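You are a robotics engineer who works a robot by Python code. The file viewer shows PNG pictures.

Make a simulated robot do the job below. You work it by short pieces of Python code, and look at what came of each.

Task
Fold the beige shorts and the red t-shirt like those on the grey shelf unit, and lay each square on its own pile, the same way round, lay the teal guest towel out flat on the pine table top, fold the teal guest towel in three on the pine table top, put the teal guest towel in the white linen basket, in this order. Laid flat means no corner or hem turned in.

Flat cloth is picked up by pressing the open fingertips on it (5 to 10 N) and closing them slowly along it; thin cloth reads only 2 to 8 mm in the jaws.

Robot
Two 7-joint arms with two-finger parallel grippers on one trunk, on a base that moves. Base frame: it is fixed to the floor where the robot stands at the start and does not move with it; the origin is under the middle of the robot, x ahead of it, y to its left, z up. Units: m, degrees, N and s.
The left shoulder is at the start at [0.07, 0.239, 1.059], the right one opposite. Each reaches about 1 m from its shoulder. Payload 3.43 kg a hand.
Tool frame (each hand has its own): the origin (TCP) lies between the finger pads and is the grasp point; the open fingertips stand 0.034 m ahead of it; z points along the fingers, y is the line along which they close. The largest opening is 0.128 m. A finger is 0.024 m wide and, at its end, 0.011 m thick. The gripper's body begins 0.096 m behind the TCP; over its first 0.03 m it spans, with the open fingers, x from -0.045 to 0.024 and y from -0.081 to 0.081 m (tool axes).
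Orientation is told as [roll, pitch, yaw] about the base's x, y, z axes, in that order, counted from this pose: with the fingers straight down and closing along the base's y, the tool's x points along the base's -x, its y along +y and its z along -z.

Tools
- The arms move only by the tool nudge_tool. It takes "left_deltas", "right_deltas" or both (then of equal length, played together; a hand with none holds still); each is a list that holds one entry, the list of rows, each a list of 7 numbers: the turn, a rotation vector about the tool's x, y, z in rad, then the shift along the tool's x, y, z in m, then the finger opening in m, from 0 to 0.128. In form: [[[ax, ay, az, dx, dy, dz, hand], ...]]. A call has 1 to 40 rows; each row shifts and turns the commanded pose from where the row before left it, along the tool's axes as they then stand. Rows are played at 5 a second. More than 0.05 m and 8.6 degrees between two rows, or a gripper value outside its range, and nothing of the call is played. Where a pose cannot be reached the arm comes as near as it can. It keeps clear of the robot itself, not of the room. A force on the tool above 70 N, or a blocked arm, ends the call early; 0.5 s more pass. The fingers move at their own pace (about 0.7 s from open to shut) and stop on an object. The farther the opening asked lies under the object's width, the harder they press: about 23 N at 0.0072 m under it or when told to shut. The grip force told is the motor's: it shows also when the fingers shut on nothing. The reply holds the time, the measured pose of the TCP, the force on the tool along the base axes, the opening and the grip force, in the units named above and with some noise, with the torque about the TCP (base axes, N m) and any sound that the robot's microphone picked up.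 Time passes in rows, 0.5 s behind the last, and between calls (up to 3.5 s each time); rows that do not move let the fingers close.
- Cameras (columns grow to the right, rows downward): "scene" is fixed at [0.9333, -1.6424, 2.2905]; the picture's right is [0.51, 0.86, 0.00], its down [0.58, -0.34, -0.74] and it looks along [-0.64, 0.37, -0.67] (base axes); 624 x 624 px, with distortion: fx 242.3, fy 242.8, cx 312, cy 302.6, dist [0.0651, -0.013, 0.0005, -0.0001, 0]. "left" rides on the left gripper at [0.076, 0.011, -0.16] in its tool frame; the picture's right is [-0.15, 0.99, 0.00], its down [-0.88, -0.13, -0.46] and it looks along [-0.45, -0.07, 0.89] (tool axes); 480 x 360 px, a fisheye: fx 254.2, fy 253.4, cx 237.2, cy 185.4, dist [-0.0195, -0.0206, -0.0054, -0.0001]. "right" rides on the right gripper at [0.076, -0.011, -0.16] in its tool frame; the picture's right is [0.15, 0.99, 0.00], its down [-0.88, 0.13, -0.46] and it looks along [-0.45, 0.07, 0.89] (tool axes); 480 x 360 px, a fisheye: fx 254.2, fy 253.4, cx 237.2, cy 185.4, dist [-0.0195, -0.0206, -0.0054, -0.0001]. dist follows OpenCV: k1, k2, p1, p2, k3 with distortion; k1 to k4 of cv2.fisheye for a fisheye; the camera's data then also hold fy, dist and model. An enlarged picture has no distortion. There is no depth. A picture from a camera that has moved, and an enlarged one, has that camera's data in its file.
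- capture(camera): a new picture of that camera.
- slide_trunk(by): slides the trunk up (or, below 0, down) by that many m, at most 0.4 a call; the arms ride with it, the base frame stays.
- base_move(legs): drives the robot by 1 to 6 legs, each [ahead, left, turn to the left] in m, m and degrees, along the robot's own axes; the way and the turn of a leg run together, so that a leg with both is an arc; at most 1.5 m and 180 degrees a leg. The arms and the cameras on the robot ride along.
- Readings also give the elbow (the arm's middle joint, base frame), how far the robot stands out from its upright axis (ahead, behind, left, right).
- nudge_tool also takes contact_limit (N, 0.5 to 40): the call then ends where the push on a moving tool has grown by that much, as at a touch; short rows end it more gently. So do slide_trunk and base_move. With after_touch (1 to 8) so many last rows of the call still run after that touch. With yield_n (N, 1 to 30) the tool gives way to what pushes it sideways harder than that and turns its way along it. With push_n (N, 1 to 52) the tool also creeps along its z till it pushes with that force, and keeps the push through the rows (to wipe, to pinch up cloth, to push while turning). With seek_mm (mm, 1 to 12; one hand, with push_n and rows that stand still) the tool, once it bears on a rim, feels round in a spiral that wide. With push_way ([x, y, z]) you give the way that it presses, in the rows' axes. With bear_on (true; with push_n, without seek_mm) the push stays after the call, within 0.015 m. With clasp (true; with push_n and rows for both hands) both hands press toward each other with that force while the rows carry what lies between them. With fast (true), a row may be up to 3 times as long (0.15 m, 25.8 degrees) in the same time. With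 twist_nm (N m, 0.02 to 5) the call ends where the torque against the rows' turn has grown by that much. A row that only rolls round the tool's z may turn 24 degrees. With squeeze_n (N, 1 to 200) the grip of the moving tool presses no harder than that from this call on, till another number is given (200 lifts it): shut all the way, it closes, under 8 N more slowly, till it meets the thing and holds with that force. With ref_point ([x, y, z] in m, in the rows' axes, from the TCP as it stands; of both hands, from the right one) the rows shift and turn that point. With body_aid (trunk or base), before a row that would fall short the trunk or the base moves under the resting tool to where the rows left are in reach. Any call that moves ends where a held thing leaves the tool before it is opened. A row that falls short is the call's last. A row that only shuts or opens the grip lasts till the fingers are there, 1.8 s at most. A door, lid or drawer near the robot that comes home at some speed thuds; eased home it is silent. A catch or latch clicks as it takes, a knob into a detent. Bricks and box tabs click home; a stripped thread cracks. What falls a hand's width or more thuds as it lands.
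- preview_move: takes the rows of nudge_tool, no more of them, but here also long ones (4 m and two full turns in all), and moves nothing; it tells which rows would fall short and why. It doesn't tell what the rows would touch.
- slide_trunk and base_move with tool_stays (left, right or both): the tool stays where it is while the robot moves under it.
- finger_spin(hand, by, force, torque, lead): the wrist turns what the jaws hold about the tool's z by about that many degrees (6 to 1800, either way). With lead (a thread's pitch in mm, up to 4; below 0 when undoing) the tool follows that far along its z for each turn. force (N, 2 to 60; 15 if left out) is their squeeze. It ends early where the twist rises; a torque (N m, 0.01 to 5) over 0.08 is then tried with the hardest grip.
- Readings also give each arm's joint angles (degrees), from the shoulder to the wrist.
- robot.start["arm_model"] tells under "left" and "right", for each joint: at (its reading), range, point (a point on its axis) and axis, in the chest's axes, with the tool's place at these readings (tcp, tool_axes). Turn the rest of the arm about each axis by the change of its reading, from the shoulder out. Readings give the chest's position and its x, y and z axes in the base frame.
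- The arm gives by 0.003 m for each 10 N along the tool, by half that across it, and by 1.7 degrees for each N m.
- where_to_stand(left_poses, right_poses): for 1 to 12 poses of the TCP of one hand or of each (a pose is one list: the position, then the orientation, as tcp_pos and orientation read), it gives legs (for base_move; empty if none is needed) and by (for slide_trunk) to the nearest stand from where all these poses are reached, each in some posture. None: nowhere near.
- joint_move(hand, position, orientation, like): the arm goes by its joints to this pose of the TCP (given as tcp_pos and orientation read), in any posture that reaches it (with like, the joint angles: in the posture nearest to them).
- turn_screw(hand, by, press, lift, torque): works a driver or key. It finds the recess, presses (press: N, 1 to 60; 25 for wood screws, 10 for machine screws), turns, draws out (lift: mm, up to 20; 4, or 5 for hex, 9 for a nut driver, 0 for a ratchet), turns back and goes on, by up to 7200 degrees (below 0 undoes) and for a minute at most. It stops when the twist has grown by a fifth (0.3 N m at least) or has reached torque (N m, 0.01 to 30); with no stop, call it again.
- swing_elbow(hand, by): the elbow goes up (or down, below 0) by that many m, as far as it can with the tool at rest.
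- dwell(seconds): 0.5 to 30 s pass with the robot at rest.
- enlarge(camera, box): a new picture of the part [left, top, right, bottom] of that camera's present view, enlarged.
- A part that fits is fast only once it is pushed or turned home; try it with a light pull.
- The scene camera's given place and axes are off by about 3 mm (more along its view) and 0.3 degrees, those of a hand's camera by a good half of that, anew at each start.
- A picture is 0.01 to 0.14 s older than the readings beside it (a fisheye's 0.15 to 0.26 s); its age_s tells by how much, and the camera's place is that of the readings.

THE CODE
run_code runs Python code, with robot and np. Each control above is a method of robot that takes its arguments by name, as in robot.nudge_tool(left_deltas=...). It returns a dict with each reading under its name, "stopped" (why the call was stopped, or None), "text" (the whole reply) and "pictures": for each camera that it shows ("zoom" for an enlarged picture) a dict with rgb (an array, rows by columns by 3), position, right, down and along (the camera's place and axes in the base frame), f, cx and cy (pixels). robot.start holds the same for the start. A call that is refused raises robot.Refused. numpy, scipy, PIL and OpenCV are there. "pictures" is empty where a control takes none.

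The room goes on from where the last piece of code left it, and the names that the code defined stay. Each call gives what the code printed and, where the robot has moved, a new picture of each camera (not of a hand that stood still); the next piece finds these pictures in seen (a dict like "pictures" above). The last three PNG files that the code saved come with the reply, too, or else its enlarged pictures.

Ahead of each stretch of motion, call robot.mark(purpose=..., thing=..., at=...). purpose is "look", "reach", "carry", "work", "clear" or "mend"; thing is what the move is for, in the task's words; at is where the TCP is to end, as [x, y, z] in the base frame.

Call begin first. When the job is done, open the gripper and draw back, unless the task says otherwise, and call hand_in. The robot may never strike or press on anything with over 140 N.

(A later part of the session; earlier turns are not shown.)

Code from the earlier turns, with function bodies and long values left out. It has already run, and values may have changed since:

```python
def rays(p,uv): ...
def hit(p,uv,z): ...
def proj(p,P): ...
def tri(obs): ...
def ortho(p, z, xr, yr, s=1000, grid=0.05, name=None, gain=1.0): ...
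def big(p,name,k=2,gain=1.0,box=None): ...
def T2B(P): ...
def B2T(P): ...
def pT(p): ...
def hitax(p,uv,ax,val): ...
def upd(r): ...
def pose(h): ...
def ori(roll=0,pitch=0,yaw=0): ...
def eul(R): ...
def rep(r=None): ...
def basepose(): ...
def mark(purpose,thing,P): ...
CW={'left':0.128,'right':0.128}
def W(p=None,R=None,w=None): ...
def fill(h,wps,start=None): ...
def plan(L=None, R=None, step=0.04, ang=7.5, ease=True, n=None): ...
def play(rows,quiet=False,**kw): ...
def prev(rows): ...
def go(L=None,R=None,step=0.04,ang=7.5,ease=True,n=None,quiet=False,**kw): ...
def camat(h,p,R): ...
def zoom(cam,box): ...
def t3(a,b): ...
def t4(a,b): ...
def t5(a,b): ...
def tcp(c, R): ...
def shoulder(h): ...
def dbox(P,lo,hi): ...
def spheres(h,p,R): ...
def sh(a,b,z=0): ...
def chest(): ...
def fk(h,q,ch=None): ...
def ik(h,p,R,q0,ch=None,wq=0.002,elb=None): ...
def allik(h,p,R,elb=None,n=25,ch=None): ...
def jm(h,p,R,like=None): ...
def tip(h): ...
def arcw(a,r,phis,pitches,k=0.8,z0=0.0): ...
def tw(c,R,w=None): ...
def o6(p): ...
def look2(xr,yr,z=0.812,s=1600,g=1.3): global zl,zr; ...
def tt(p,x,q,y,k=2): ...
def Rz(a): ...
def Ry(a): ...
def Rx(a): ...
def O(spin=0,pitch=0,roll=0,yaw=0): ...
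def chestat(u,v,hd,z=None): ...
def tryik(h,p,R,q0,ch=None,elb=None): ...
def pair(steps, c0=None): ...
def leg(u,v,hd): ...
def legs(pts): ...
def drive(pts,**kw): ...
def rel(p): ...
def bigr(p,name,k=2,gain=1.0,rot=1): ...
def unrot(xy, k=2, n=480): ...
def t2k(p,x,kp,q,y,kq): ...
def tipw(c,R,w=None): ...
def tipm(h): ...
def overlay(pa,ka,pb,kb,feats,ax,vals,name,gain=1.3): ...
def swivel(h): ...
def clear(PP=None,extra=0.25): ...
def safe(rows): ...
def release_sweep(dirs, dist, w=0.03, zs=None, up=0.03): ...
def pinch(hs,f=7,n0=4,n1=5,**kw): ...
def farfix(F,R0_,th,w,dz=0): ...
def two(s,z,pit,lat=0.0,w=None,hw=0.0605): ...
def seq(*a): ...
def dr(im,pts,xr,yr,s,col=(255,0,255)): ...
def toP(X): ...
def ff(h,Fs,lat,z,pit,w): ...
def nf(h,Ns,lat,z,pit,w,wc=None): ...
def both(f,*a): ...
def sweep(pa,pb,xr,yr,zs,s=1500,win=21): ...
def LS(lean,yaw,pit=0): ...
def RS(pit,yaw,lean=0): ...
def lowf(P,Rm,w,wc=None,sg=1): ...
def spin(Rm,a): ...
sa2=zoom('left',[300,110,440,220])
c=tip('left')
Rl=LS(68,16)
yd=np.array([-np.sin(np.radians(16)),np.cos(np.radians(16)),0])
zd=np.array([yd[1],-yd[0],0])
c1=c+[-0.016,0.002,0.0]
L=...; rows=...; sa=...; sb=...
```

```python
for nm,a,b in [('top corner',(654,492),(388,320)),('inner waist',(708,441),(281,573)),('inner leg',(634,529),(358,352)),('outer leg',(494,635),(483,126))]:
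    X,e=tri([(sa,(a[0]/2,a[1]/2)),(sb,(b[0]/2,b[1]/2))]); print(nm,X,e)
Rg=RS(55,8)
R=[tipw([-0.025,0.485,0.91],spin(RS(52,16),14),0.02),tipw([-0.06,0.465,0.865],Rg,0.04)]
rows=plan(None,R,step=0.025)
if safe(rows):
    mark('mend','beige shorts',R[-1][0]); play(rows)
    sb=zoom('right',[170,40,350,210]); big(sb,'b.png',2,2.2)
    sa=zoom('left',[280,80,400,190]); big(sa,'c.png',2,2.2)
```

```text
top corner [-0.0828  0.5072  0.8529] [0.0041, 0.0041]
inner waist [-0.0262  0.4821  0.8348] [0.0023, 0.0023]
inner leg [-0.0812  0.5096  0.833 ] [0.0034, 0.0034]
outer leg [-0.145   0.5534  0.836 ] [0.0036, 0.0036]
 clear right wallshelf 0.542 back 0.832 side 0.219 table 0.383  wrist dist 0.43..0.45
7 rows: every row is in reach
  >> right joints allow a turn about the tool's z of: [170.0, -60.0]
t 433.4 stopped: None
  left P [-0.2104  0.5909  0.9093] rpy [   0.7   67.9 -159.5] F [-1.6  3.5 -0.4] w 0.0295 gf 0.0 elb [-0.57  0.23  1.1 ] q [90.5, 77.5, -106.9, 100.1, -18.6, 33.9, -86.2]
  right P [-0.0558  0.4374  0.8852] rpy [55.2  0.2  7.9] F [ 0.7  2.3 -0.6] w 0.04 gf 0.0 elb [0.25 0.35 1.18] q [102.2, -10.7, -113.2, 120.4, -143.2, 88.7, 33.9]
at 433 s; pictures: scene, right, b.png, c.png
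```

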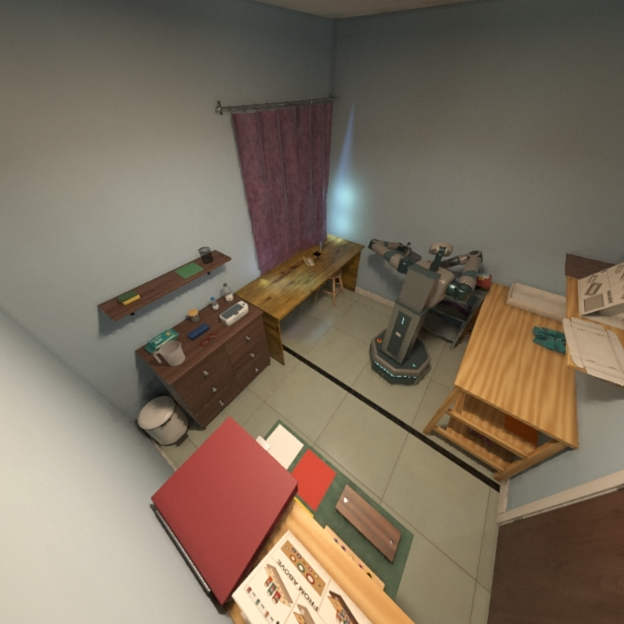

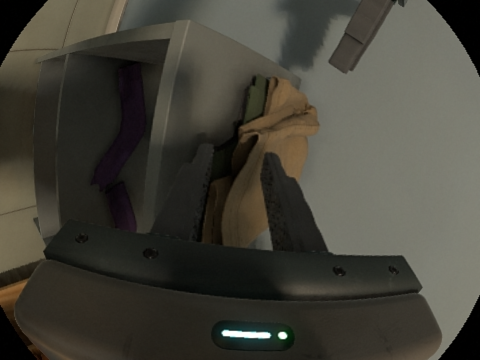

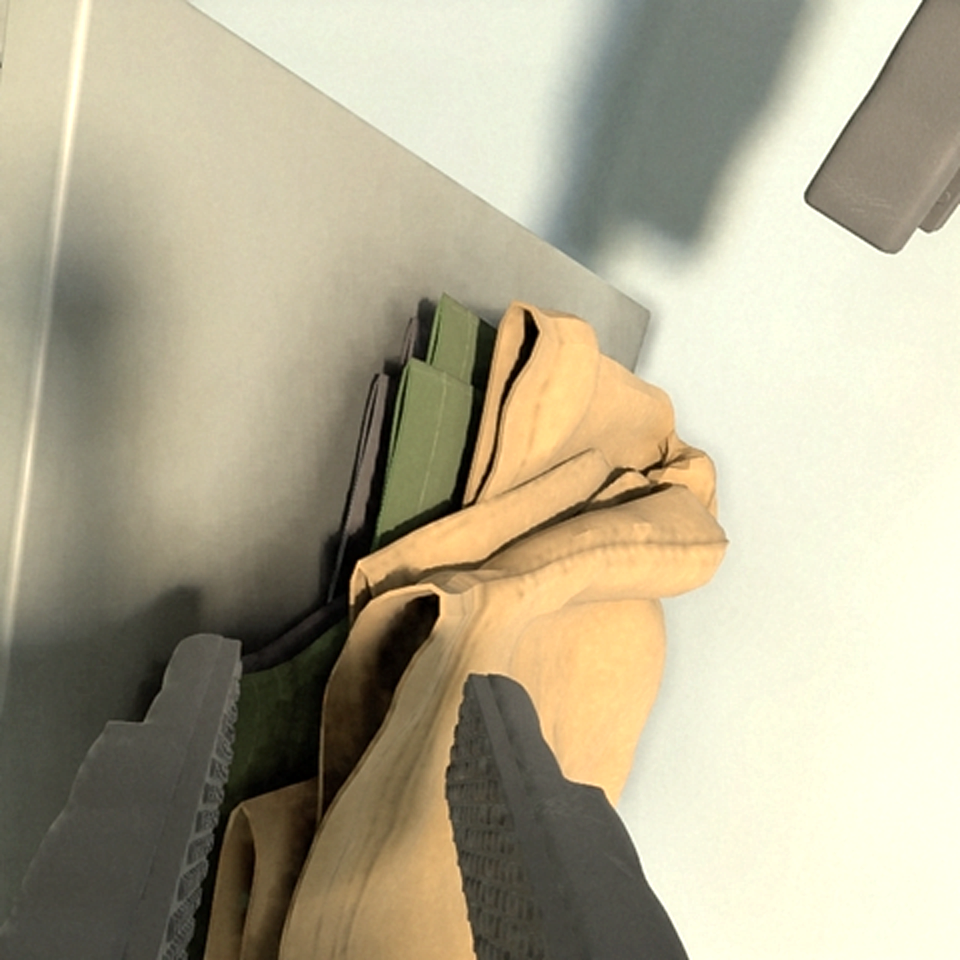

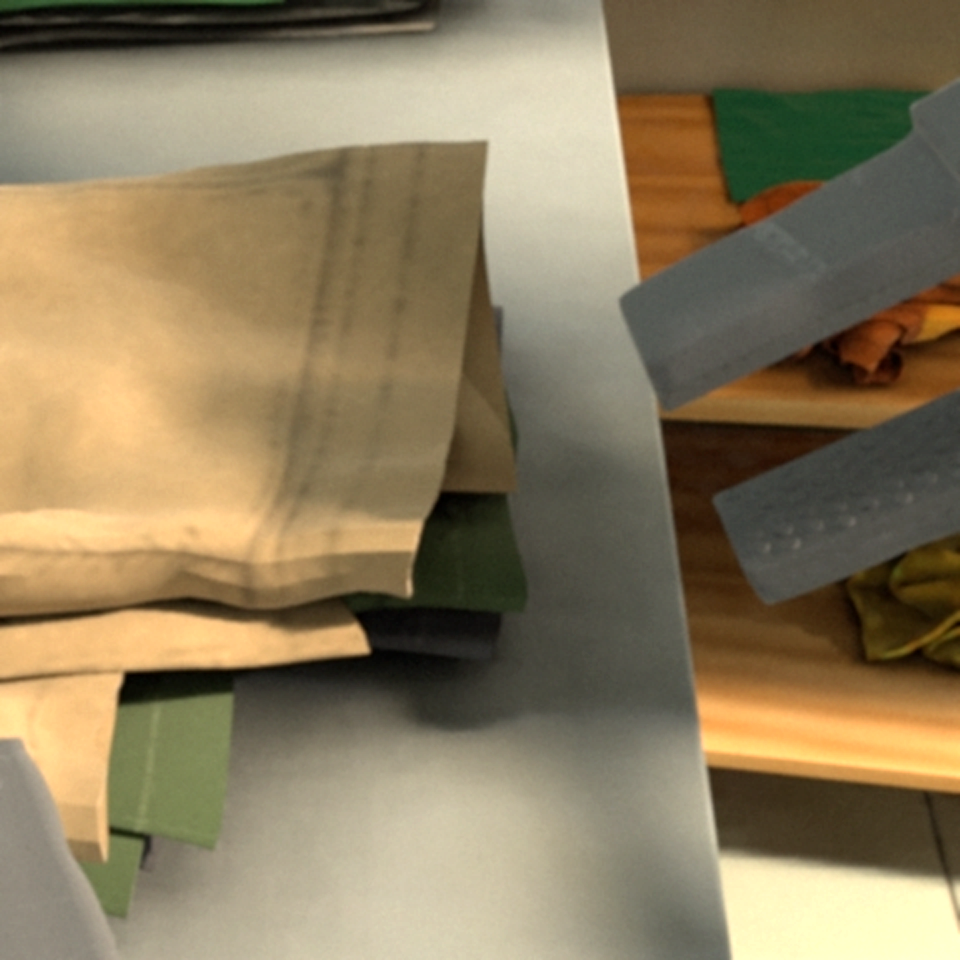

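```python
for nm,a,b in [('top corner lo',(411,596),(424,585)),('top corner hi',(416,548),(443,593)),('inner waist',(514,490),(240,806)),('inner leg',(369,654),(358,562))]:
    X,e=tri([(sa,(a[0]/2,a[1]/2)),(sb,(b[0]/2,b[1]/2))]); print(nm,X,e)
pts=np.array([(424,585),(443,593),(432,640),(400,690),(375,745),(320,830),(385,594),(358,620),(335,665),(322,720),(320,800)])/2
vs=[0.503,0.503,0.502,0.499,0.497,0.494,0.503,0.502,0.501,0.499,0.497]
for p,v in zip(pts,vs): print(hitax(sb,p[None],1,v)[0])
```

```text
top corner lo [-0.0831  0.5067  0.8511] [0.0031, 0.0031]
top corner hi [-0.0813  0.5069  0.858 ] [0.0008, 0.0008]
inner waist [-0.0264  0.4831  0.8335] [0.0011, 0.0011]
inner leg [-0.0819  0.5106  0.8327] [0.0013, 0.0013]
[-0.0818  0.503   0.8558]
[-0.0814  0.503   0.8606]
[-0.0715  0.502   0.8614]
[-0.0596  0.499   0.8584]
[-0.0466  0.497   0.8567]
[-0.0239  0.494   0.8498]
[-0.0774  0.503   0.847 ]
[-0.0703  0.502   0.8424]
[-0.0592  0.501   0.8398]
[-0.0467  0.499   0.8408]
[-0.0294  0.497   0.8463]
at 433 s; pictures: none, as the robot has not moved
```

```python
Rg=RS(57,6)
R=[lowf([-0.047,0.478,0.838],Rg,0.044),lowf([-0.048,0.516,0.8345],Rg,0.044)]
rows=plan(None,R,step=0.014)
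if safe(rows):
    play(rows,quiet=True)
    rows=plan(None,[lowf([-0.048,0.516,0.837],Rg,0.03),lowf([-0.048,0.516,0.841],Rg,0.012)],step=0.006,ease=False); rows['right']+=[[0,0,0,0,0,0,0.0]]
    r=play(rows)
    if r['right_width']>0.002:
        t=tipm('right'); print(t)
        R=[tipw(t+[0.008,-0.005,0.014],RS(57,10),0.0),tipw(t+[0.034,-0.024,0.022],RS(57,17),0.0)]
        rows=plan(None,R,step=0.008)
        if safe(rows): play(rows)
    sb=zoom('right',[150,30,350,220]); big(sb,'b.png',2,2.2)
    sa=zoom('left',[170,60,400,220]); big(sa,'c.png',2,2.2)
```

```text
clear right wallshelf 0.647 back 0.937 side 0.256 table 0.442  wrist dist 0.45..0.49
6 rows: every row is in reach
  >> right joints allow a turn about the tool's z of: [170.0, -60.0]
  >> right joints allow a turn about the tool's z of: [170.0, -60.0]
t 440.9 stopped: None
  left P [-0.2107  0.5909  0.9092] rpy [   0.7   67.9 -159.5] F [-1.9  3.1 -0.2] w 0.0295 gf 0.0 elb [-0.57  0.23  1.1 ] q [93.4, 77.3, -110.4, 100.1, -16.8, 33.7, -87.7]
  right P [-0.0461  0.4911  0.864 ] rpy [57.  -0.3  6.1] F [-0.1  3.4 -1.4] w 0.0025 gf 3.1 elb [0.26 0.35 1.17] q [100.4, -9.6, -117.1, 112.9, -147.0, 83.5, 31.9]
[-0.049   0.5195  0.8455]
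 clear right wallshelf 0.607 back 0.897 side 0.264 table 0.391  wrist dist 0.43..0.49
8 rows: every row is in reach
  >> right joints allow a turn about the tool's z of: [180.0, -80.0]
t 443.0 stopped: None
  left P [-0.2107  0.591   0.9092] rpy [   0.7   67.9 -159.5] F [-2.1  3.2 -0.5] w 0.0295 gf 0.0 elb [-0.57  0.23  1.1 ] q [93.4, 77.3, -110.4, 100.0, -16.8, 33.8, -87.6]
  right P [-0.0067  0.4685  0.8864] rpy [56.8  0.  17.1] F [-0.2  2.6 -0.2] w 0.0025 gf 2.2 elb [0.33 0.34 1.2 ] q [104.4, -0.1, -118.8, 124.4, -153.8, 75.6, 28.8]
at 443 s; pictures: scene, right, b.png, c.png
```

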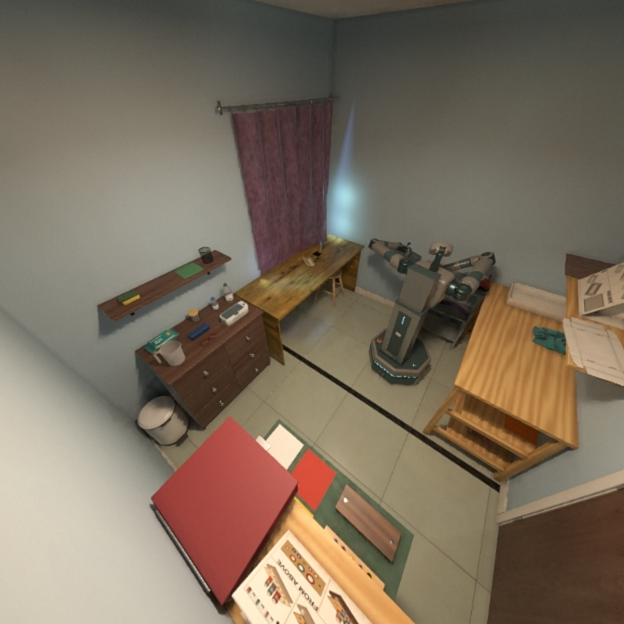

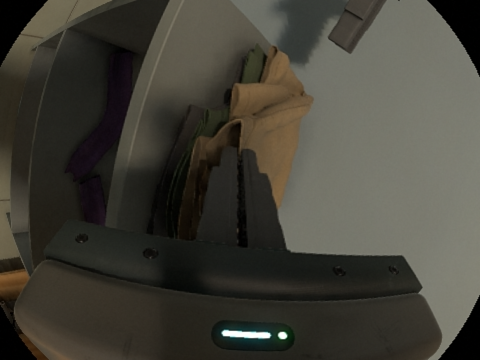

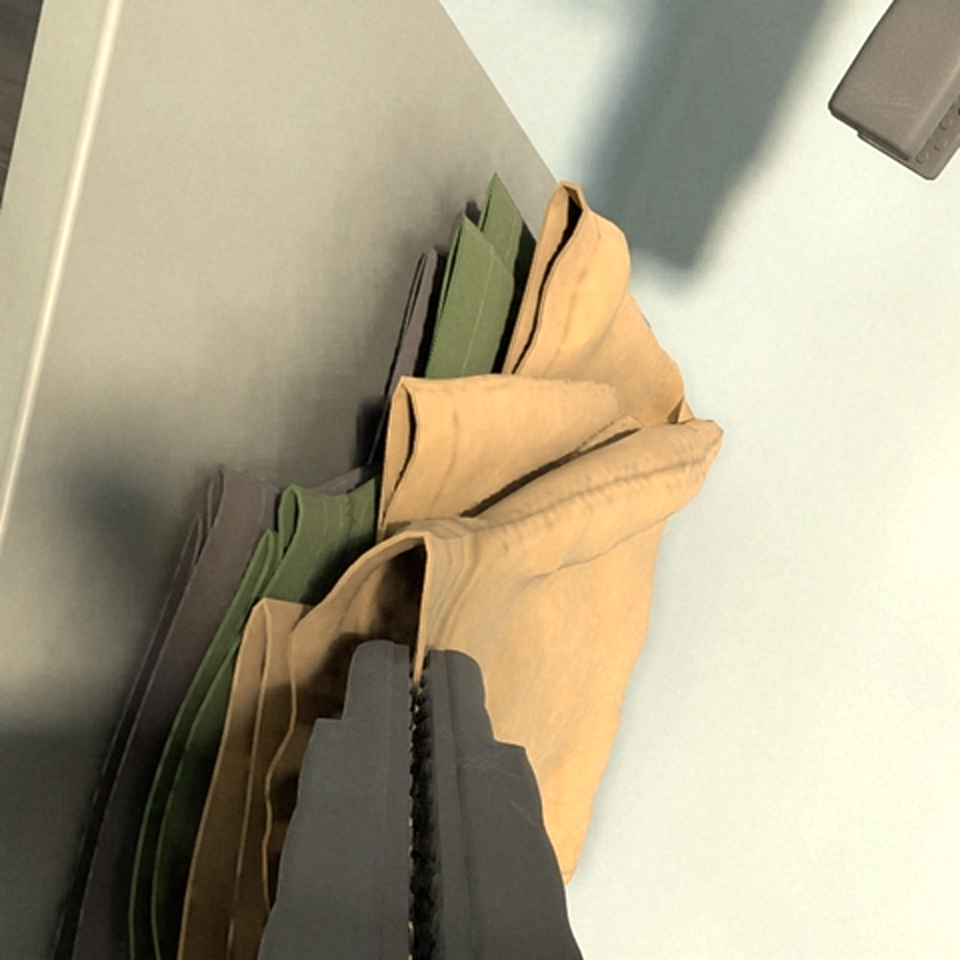

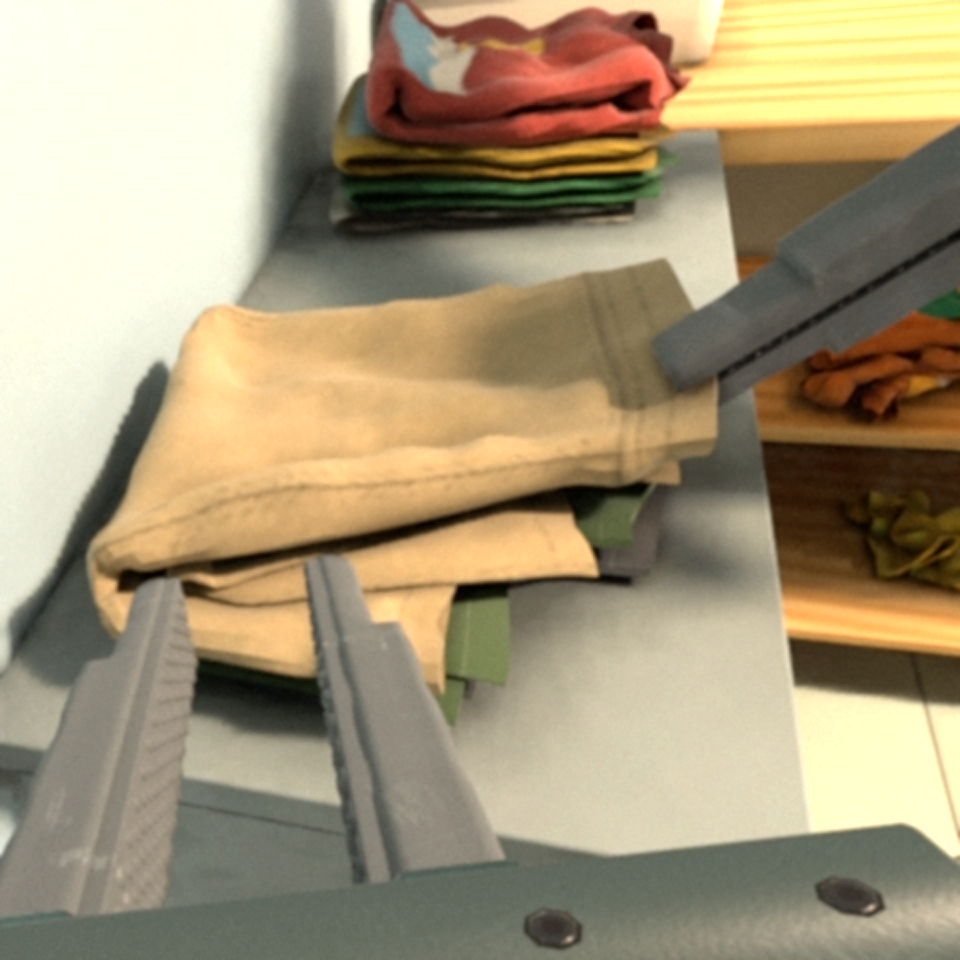

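```python
for nm,a,b in [('top corner',(716,452),(422,535)),('inner waist',(680,483),(262,599)),('inner leg',(598,577),(403,377)),('outer leg',(443,692),(567,182)),('olive w',(630,546),(290,485))]:
    X,e=tri([(sa,(a[0]/2,a[1]/2)),(sb,(b[0]/2,b[1]/2))]); print(nm,X,e)
Rq=spin(LS(60,38),-90); print(Rq[:,2],Rq[:,1],Rq[:,0]); sg=np.sign(Rq[2,1])
dq=np.array([np.cos(np.radians(38)),np.sin(np.radians(38)),0])
G=np.array([-0.078,0.523,0.8225])
L=[tipw([-0.165,0.53,0.885],spin(LS(64,28),-45),0.036),lowf(G-0.055*dq+[0,0,0.006],Rq,0.036,sg=sg)]
rows=plan(L,None,step=0.03)
if safe(rows):
    mark('mend','beige shorts',lowf(G,Rq,0.036,sg=sg)[0]); play(rows)
    sb=zoom('right',[150,20,330,200]); big(sb,'b.png',2,2.2)
    sa=zoom('left',[140,40,340,220]); big(sa,'c.png',2,2.2)
```

```text
top corner [-0.0496  0.4803  0.8646] [0.0038, 0.0038]
inner waist [-0.0261  0.4823  0.8323] [0.0015, 0.0015]
inner leg [-0.0828  0.5103  0.8321] [0.002, 0.002]
outer leg [-0.1467  0.5548  0.8343] [0.0017, 0.0017]
olive w [-0.0513  0.4973  0.8202] [0.0011, 0.0011]
[ 0.6824  0.5332 -0.5   ] [0.394  0.3078 0.866 ] [-0.6157  0.788   0.    ]
 clear left wallshelf 0.928 back 1.208 side 0.085 table 0.629  wrist dist 0.36..0.55
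15 rows: every row is in reach
  >> left joints allow a turn about the tool's z of: [320.0, -40.0]
t 446.9 stopped: None
  left P [-0.1375  0.4767  0.8613] rpy [ 60.1   0.1 -51.8] F [-1.2  2.7 -1.4] w 0.0355 gf 0.0 elb [-0.59  0.2   1.08] q [75.6, 81.5, -99.3, 135.5, -151.3, 21.6, 138.7]
  right P [-0.0063  0.4685  0.8857] rpy [57.2  0.1 17. ] F [-0.2  2.5 -1.1] w 0.0025 gf 2.4 elb [0.33 0.34 1.19] q [103.9, 0.1, -118.8, 124.4, -154.6, 76.1, 28.8]
at 447 s; pictures: scene, left, b.png, c.png
```

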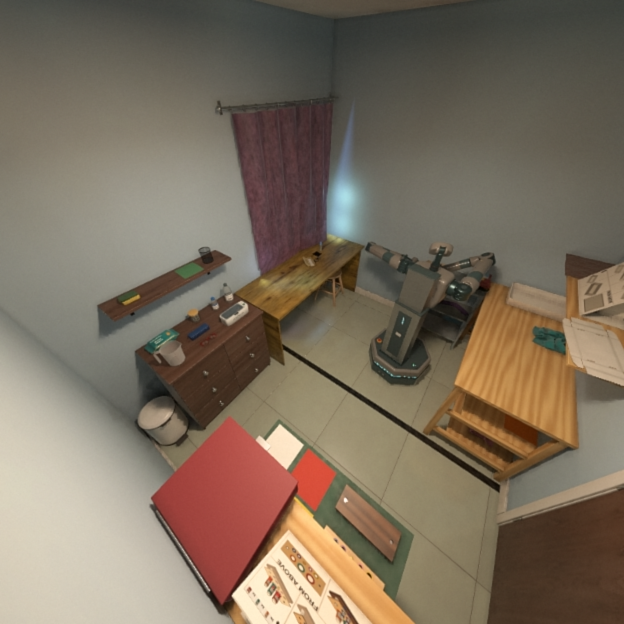

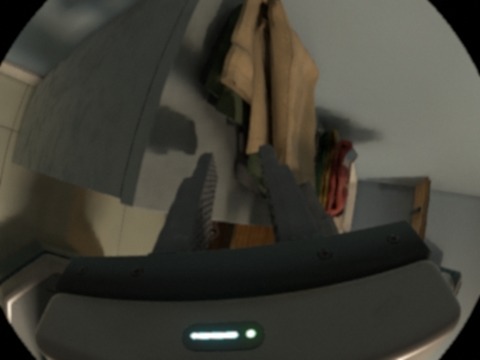

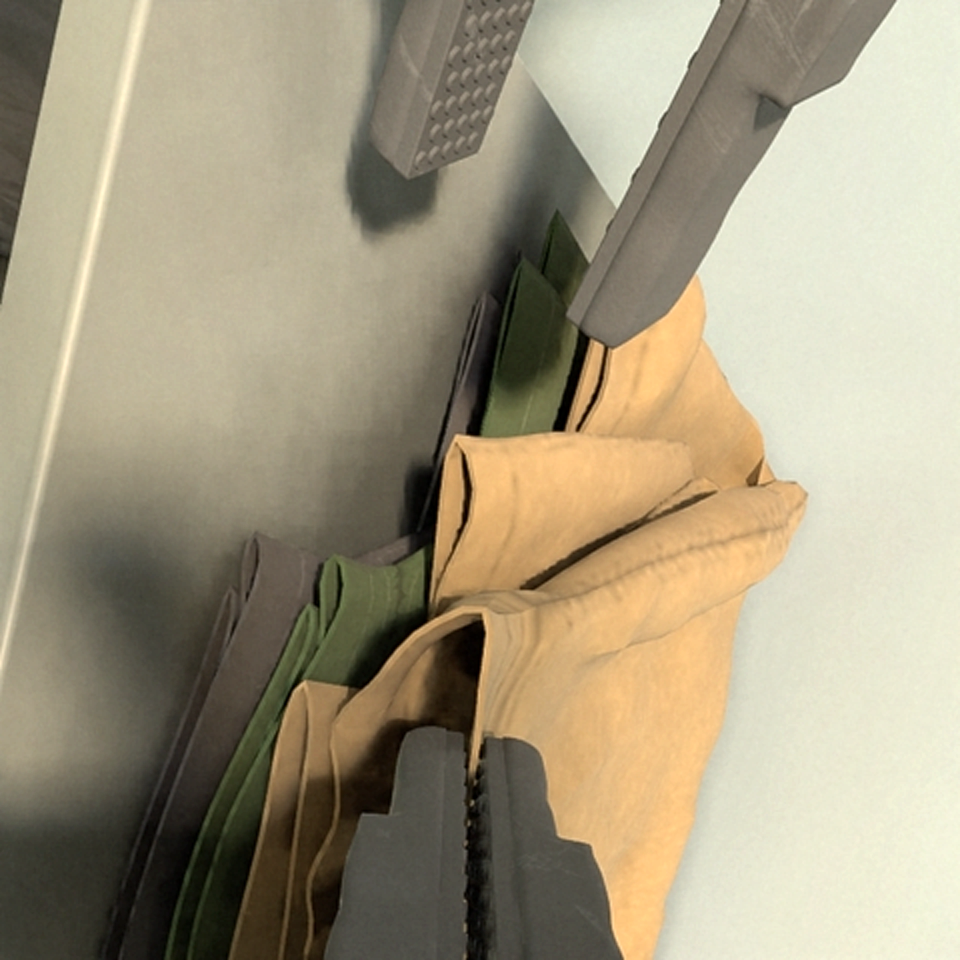

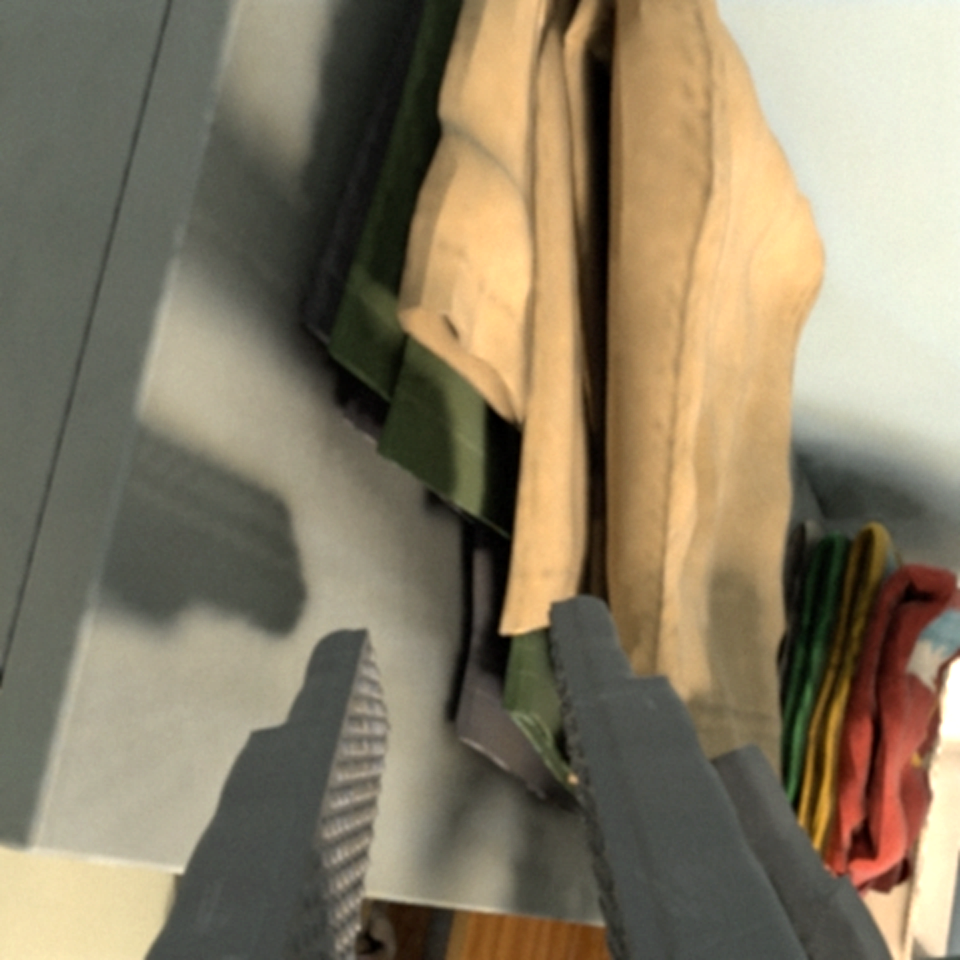

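```python
G=np.array([-0.0765,0.524,0.8235]); pr,Rr=pose('right')
L=[lowf(G-0.025*dq,Rq,0.026,sg=sg),lowf(G,Rq,0.025,sg=sg)]
R=[W(pr+[0.003,0.002,0.008],Rr,0.0),W(pr+[0.006,0.004,0.014],Rr,0.0)]
rows=plan(L,R,step=0.012)
if safe(rows):
    play(rows,quiet=True)
    rows=plan([lowf(G+[0,0,0.004],Rq,0.012,sg=sg)],None,step=0.004,ease=False); rows['left']+=[[0,0,0,0,0,0,0.0]]
    play(rows)
    sb=zoom('right',[150,20,330,200]); big(sb,'b.png',2,2.2)
    sa=zoom('left',[140,40,340,220]); big(sa,'c.png',2,2.2)
```

```text
clear left wallshelf 0.892 back 1.165 side 0.210 table 0.585  wrist dist 0.36..0.39
 clear right wallshelf 0.599 back 0.889 side 0.278 table 0.389  wrist dist 0.42..0.43
6 rows: every row is in reach
  >> left joints allow a turn about the tool's z of: [320.0, -120.0] | right joints allow a turn about the tool's z of: [190.0, -80.0]
  >> left joints allow a turn about the tool's z of: [320.0, -120.0]
t 449.5 stopped: None
  left P [-0.0973  0.5081  0.8504] rpy [ 59.9   0.1 -51.9] F [-0.2  2.8 -0.6] w 0.005 gf 23.2 elb [-0.56  0.25  1.05] q [68.0, 73.5, -89.8, 131.4, -150.2, 26.2, 138.3]
  right P [-0.0004  0.4724  0.8999] rpy [57.2  0.1 17. ] F [ 0.2  2.1 -0.5] w 0.0025 gf 2.4 elb [0.34 0.34 1.2 ] q [105.5, 1.4, -117.8, 124.9, -153.1, 74.9, 27.8]
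at 450 s; pictures: scene, right, left, b.png, c.png
```

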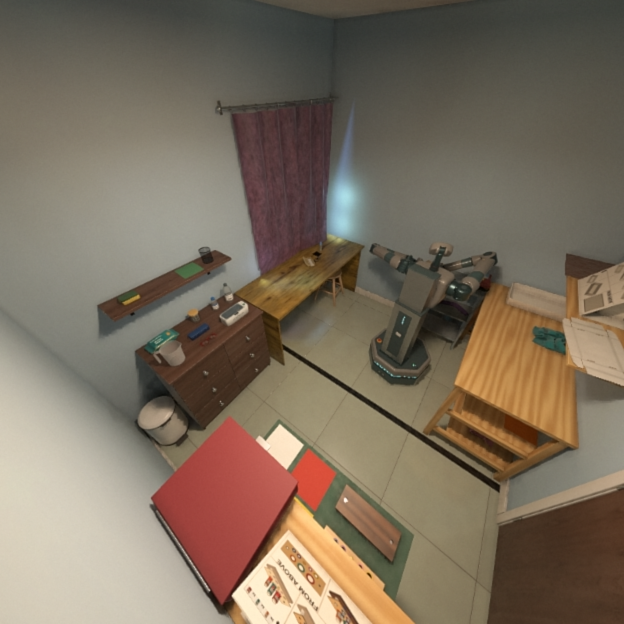

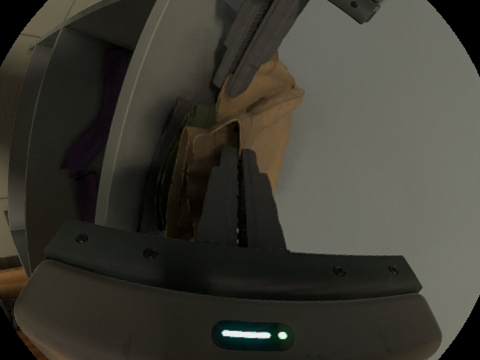

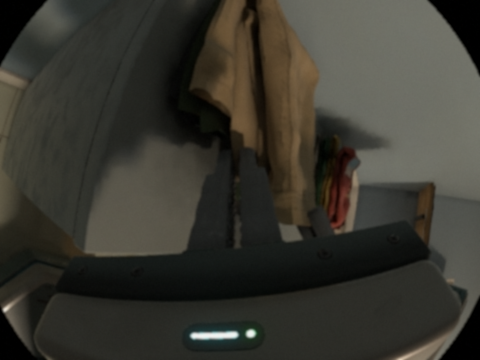

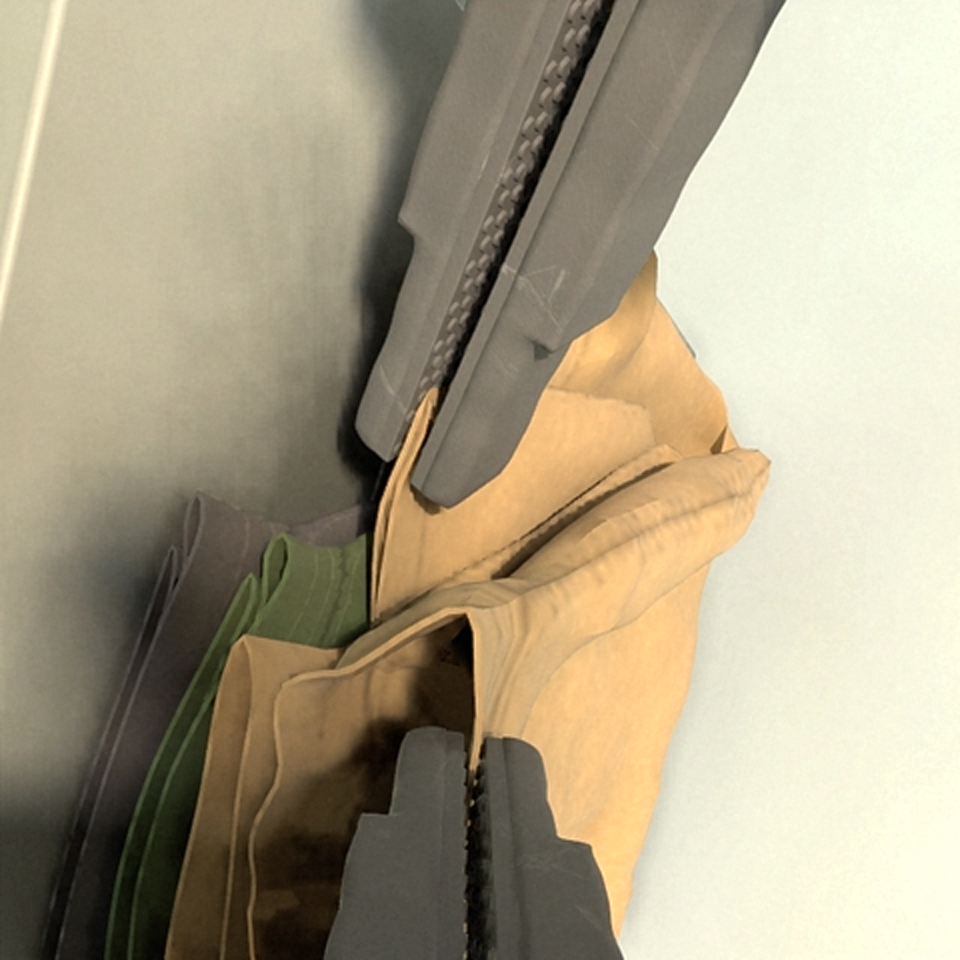

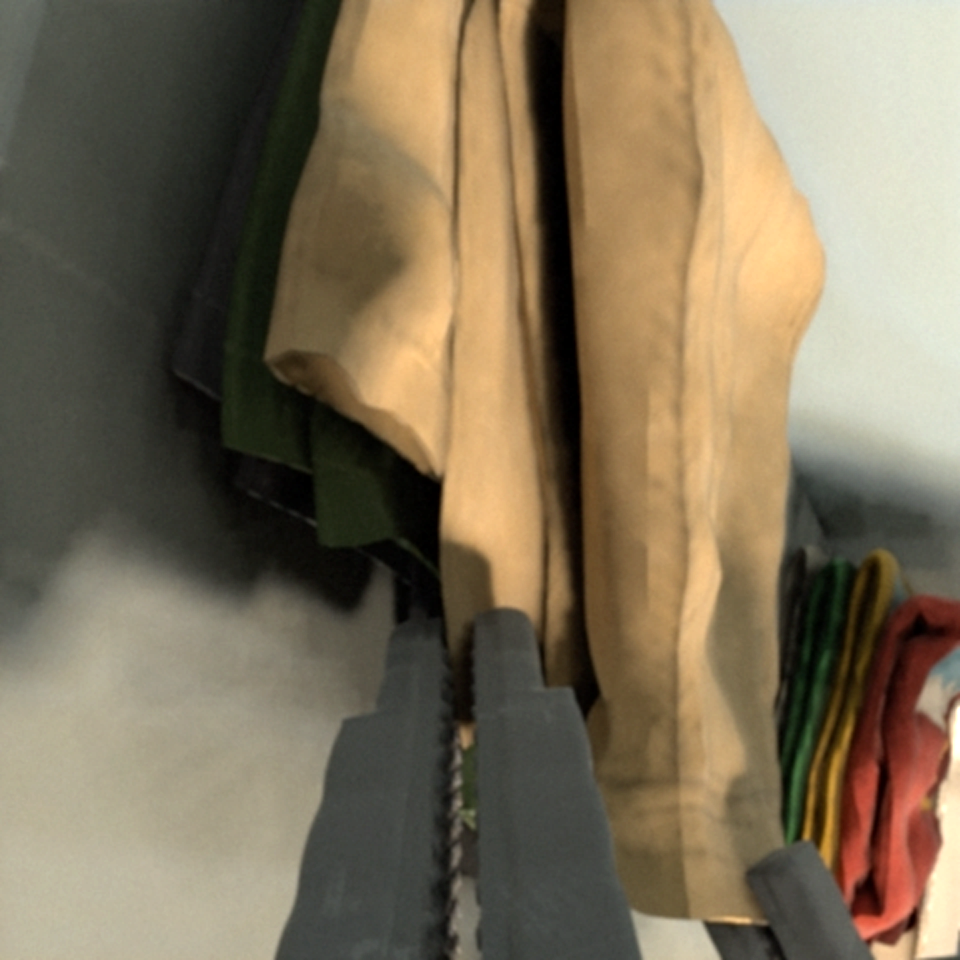

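```python
t=tipm('left'); print(t)
L=[tipw(t+[-0.012,0.0,0.012],Rq,0.0),tipw(t+[-0.030,0.010,0.016],Rz(-6)@Rq,0.0),tipw(t+[-0.047,0.022,0.015],Rz(-12)@Rq,0.0)]
rows=plan(L,None,step=0.008)
if safe(rows):
    play(rows)
    sb=zoom('right',[140,10,340,230]); big(sb,'b.png',2,2.2)
    sa=zoom('left',[140,20,340,220]); big(sa,'c.png',2,2.2)
    ortho(sb,0.83,(-0.2,0.15),(0.42,0.74),s=2400,gain=2.2,name='o2.png')
```

```text
[-0.0742  0.5263  0.8333]
 clear left wallshelf 0.894 back 1.168 side 0.153 table 0.587  wrist dist 0.38..0.46
10 rows: every row is in reach
  >> left joints allow a turn about the tool's z of: [230.0, -180.0]
t 452.0 stopped: None
  left P [-0.1469  0.5353  0.8651] rpy [ 59.9  -0.2 -64.1] F [ 0.7  1.9 -1.4] w 0.0048 gf 23.2 elb [-0.57  0.23  1.09] q [89.8, 77.1, -110.0, 118.3, -66.6, 15.2, 52.8]
  right P [-0.0002  0.4721  0.8999] rpy [57.2  0.1 17. ] F [ 0.3  2.6 -0.4] w 0.0025 gf 2.4 elb [0.34 0.34 1.21] q [106.1, 1.0, -118.5, 125.0, -153.2, 74.6, 28.7]
at 452 s; pictures: scene, left, b.png, c.png, o2.png
```

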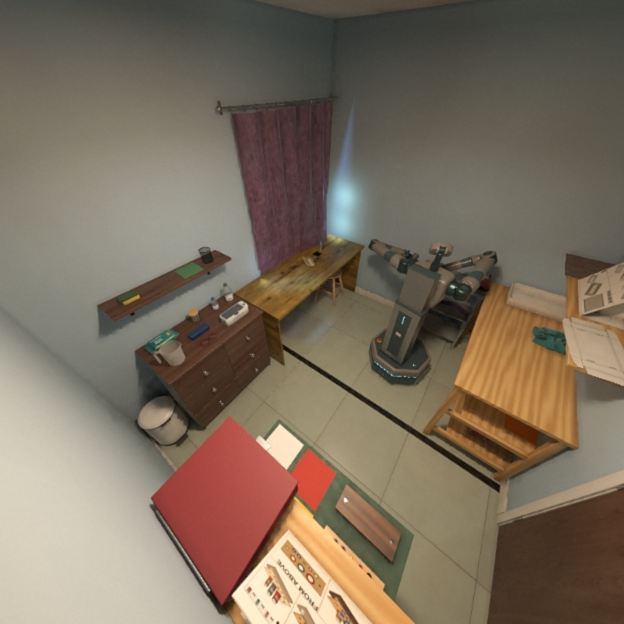

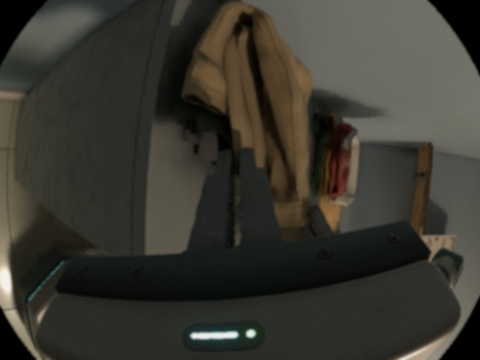

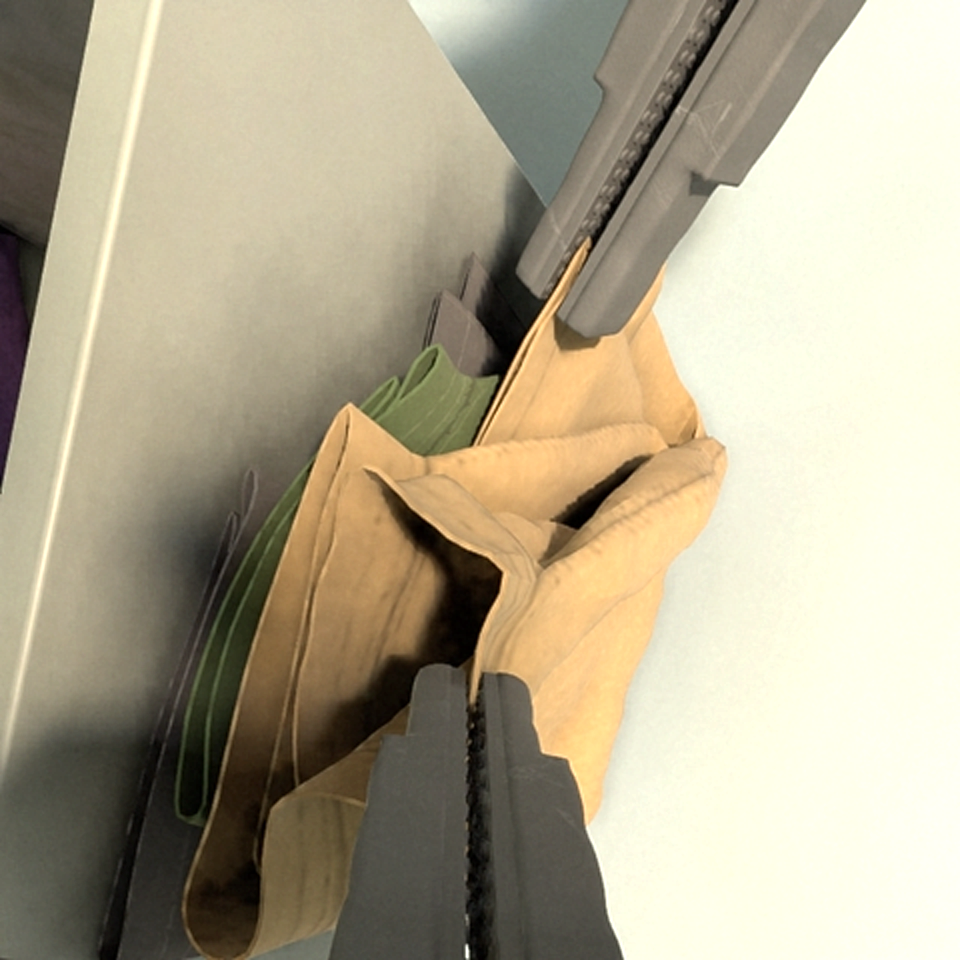

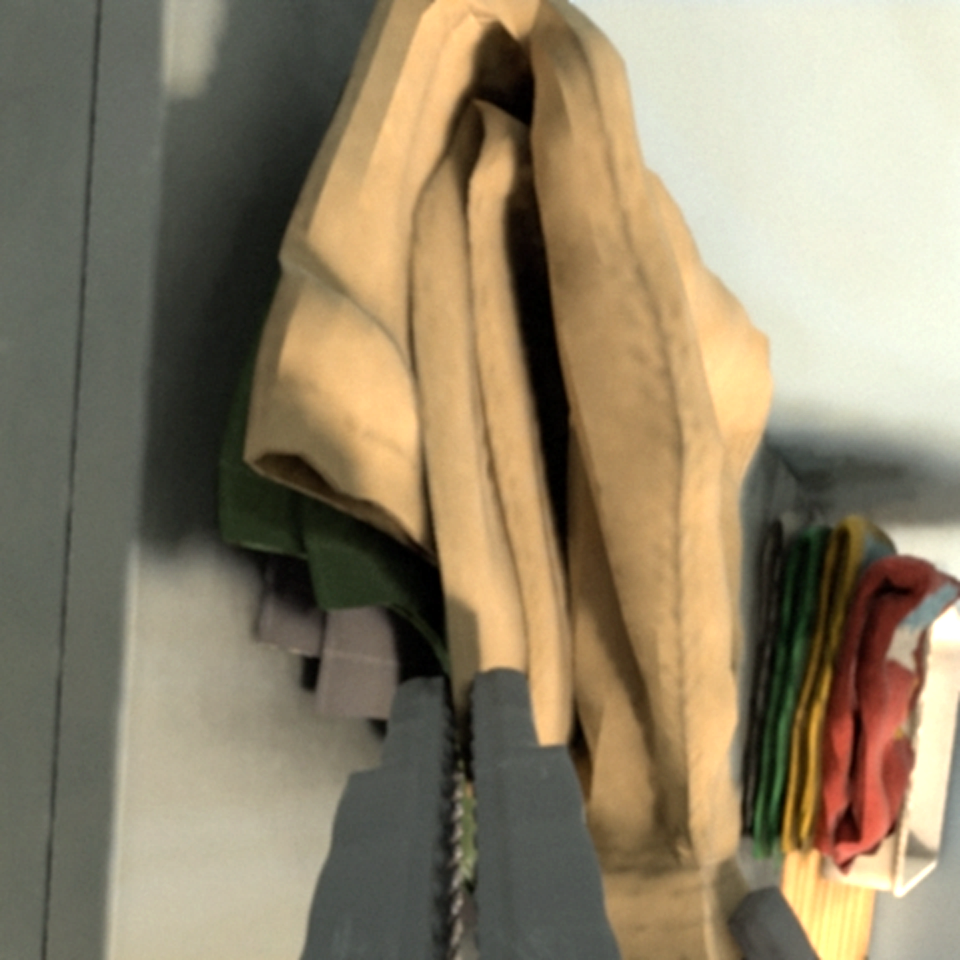

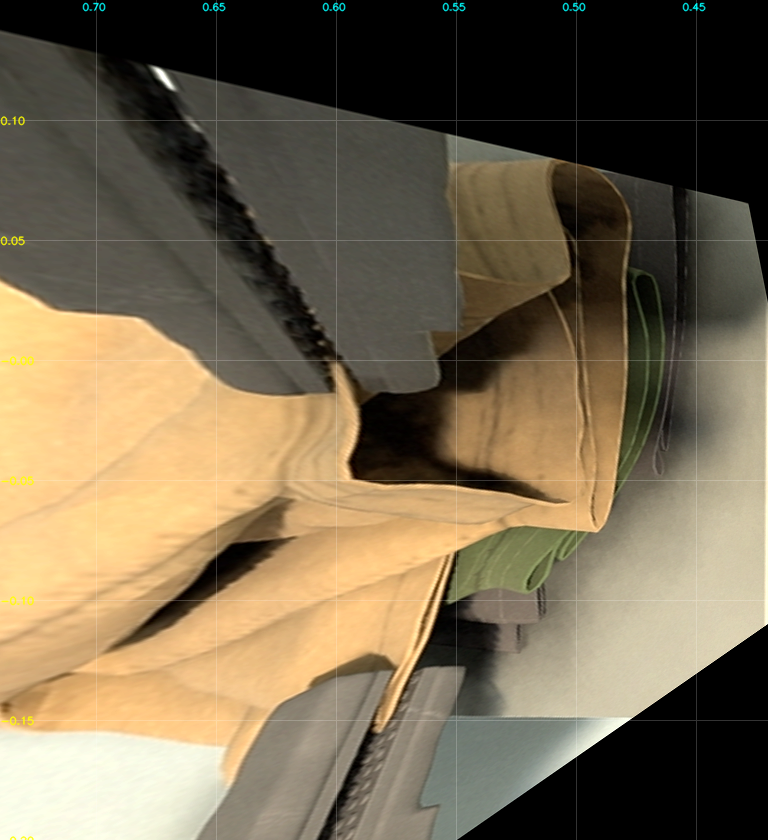

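```python
print(tipm('left'),tipm('right'))
for nm,p,xy,z in [('outer leg corner',sa,(245,457),0.828),('olive hem2',sa,(222,541),0.816),('olive hem1',sa,(320,606),0.819),('dark hem2',sa,(254,640),0.806),('dark hem1',sa,(317,714),0.809),
   ('dark hem2',sb,(473,254),0.806),('dark hem1',sb,(442,291),0.809),('olive waist top L',sb,(436,346),0.82),('olive waist low L',sb,(393,378),0.815),('olive waist R',sb,(188,823),0.817),('dark waist L',sb,(250,470),0.812),('inner waist',sb,(349,403),0.832),('beige waist R',sb,(220,958),0.822),('beige back R',sb,(600,810),0.85),('beige back L',sb,(722,445),0.86)]:
    print(nm,hit(p,np.array([xy])/2,z)[0])
zl=pT(robot.capture(camera='left')['pictures']['left']); zr=pT(robot.capture(camera='right')['pictures']['right'])
big(zl,'a.png',2,2); big(zr,'b.png',2,2); z=zoom('scene',[400,245,470,305]); big(z,'c.png',1.4,1.5)
```

```text
[-0.1204  0.5481  0.848 ] [-0.0085  0.4994  0.8815]
outer leg corner [-0.1729  0.5899  0.828 ]
olive hem2 [-0.1654  0.577   0.816 ]
olive hem1 [-0.1384  0.5688  0.819 ]
dark hem2 [-0.1442  0.5604  0.806 ]
dark hem1 [-0.1246  0.5455  0.809 ]
dark hem2 [-0.1362  0.5584  0.806 ]
dark hem1 [-0.1191  0.5441  0.809 ]
olive waist top L [-0.1004  0.5333  0.82  ]
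olive waist low L [-0.0876  0.5247  0.815 ]
olive waist R [0.044  0.4867 0.817 ]
dark waist L [-0.0493  0.4832  0.812 ]
inner waist [-0.0708  0.489   0.832 ]
beige waist R [0.0875 0.5082 0.822 ]
beige back R [0.0417 0.7334 0.85  ]
beige back L [-0.1297  0.6918  0.86  ]
at 452 s; pictures: a.png, b.png, c.png
```

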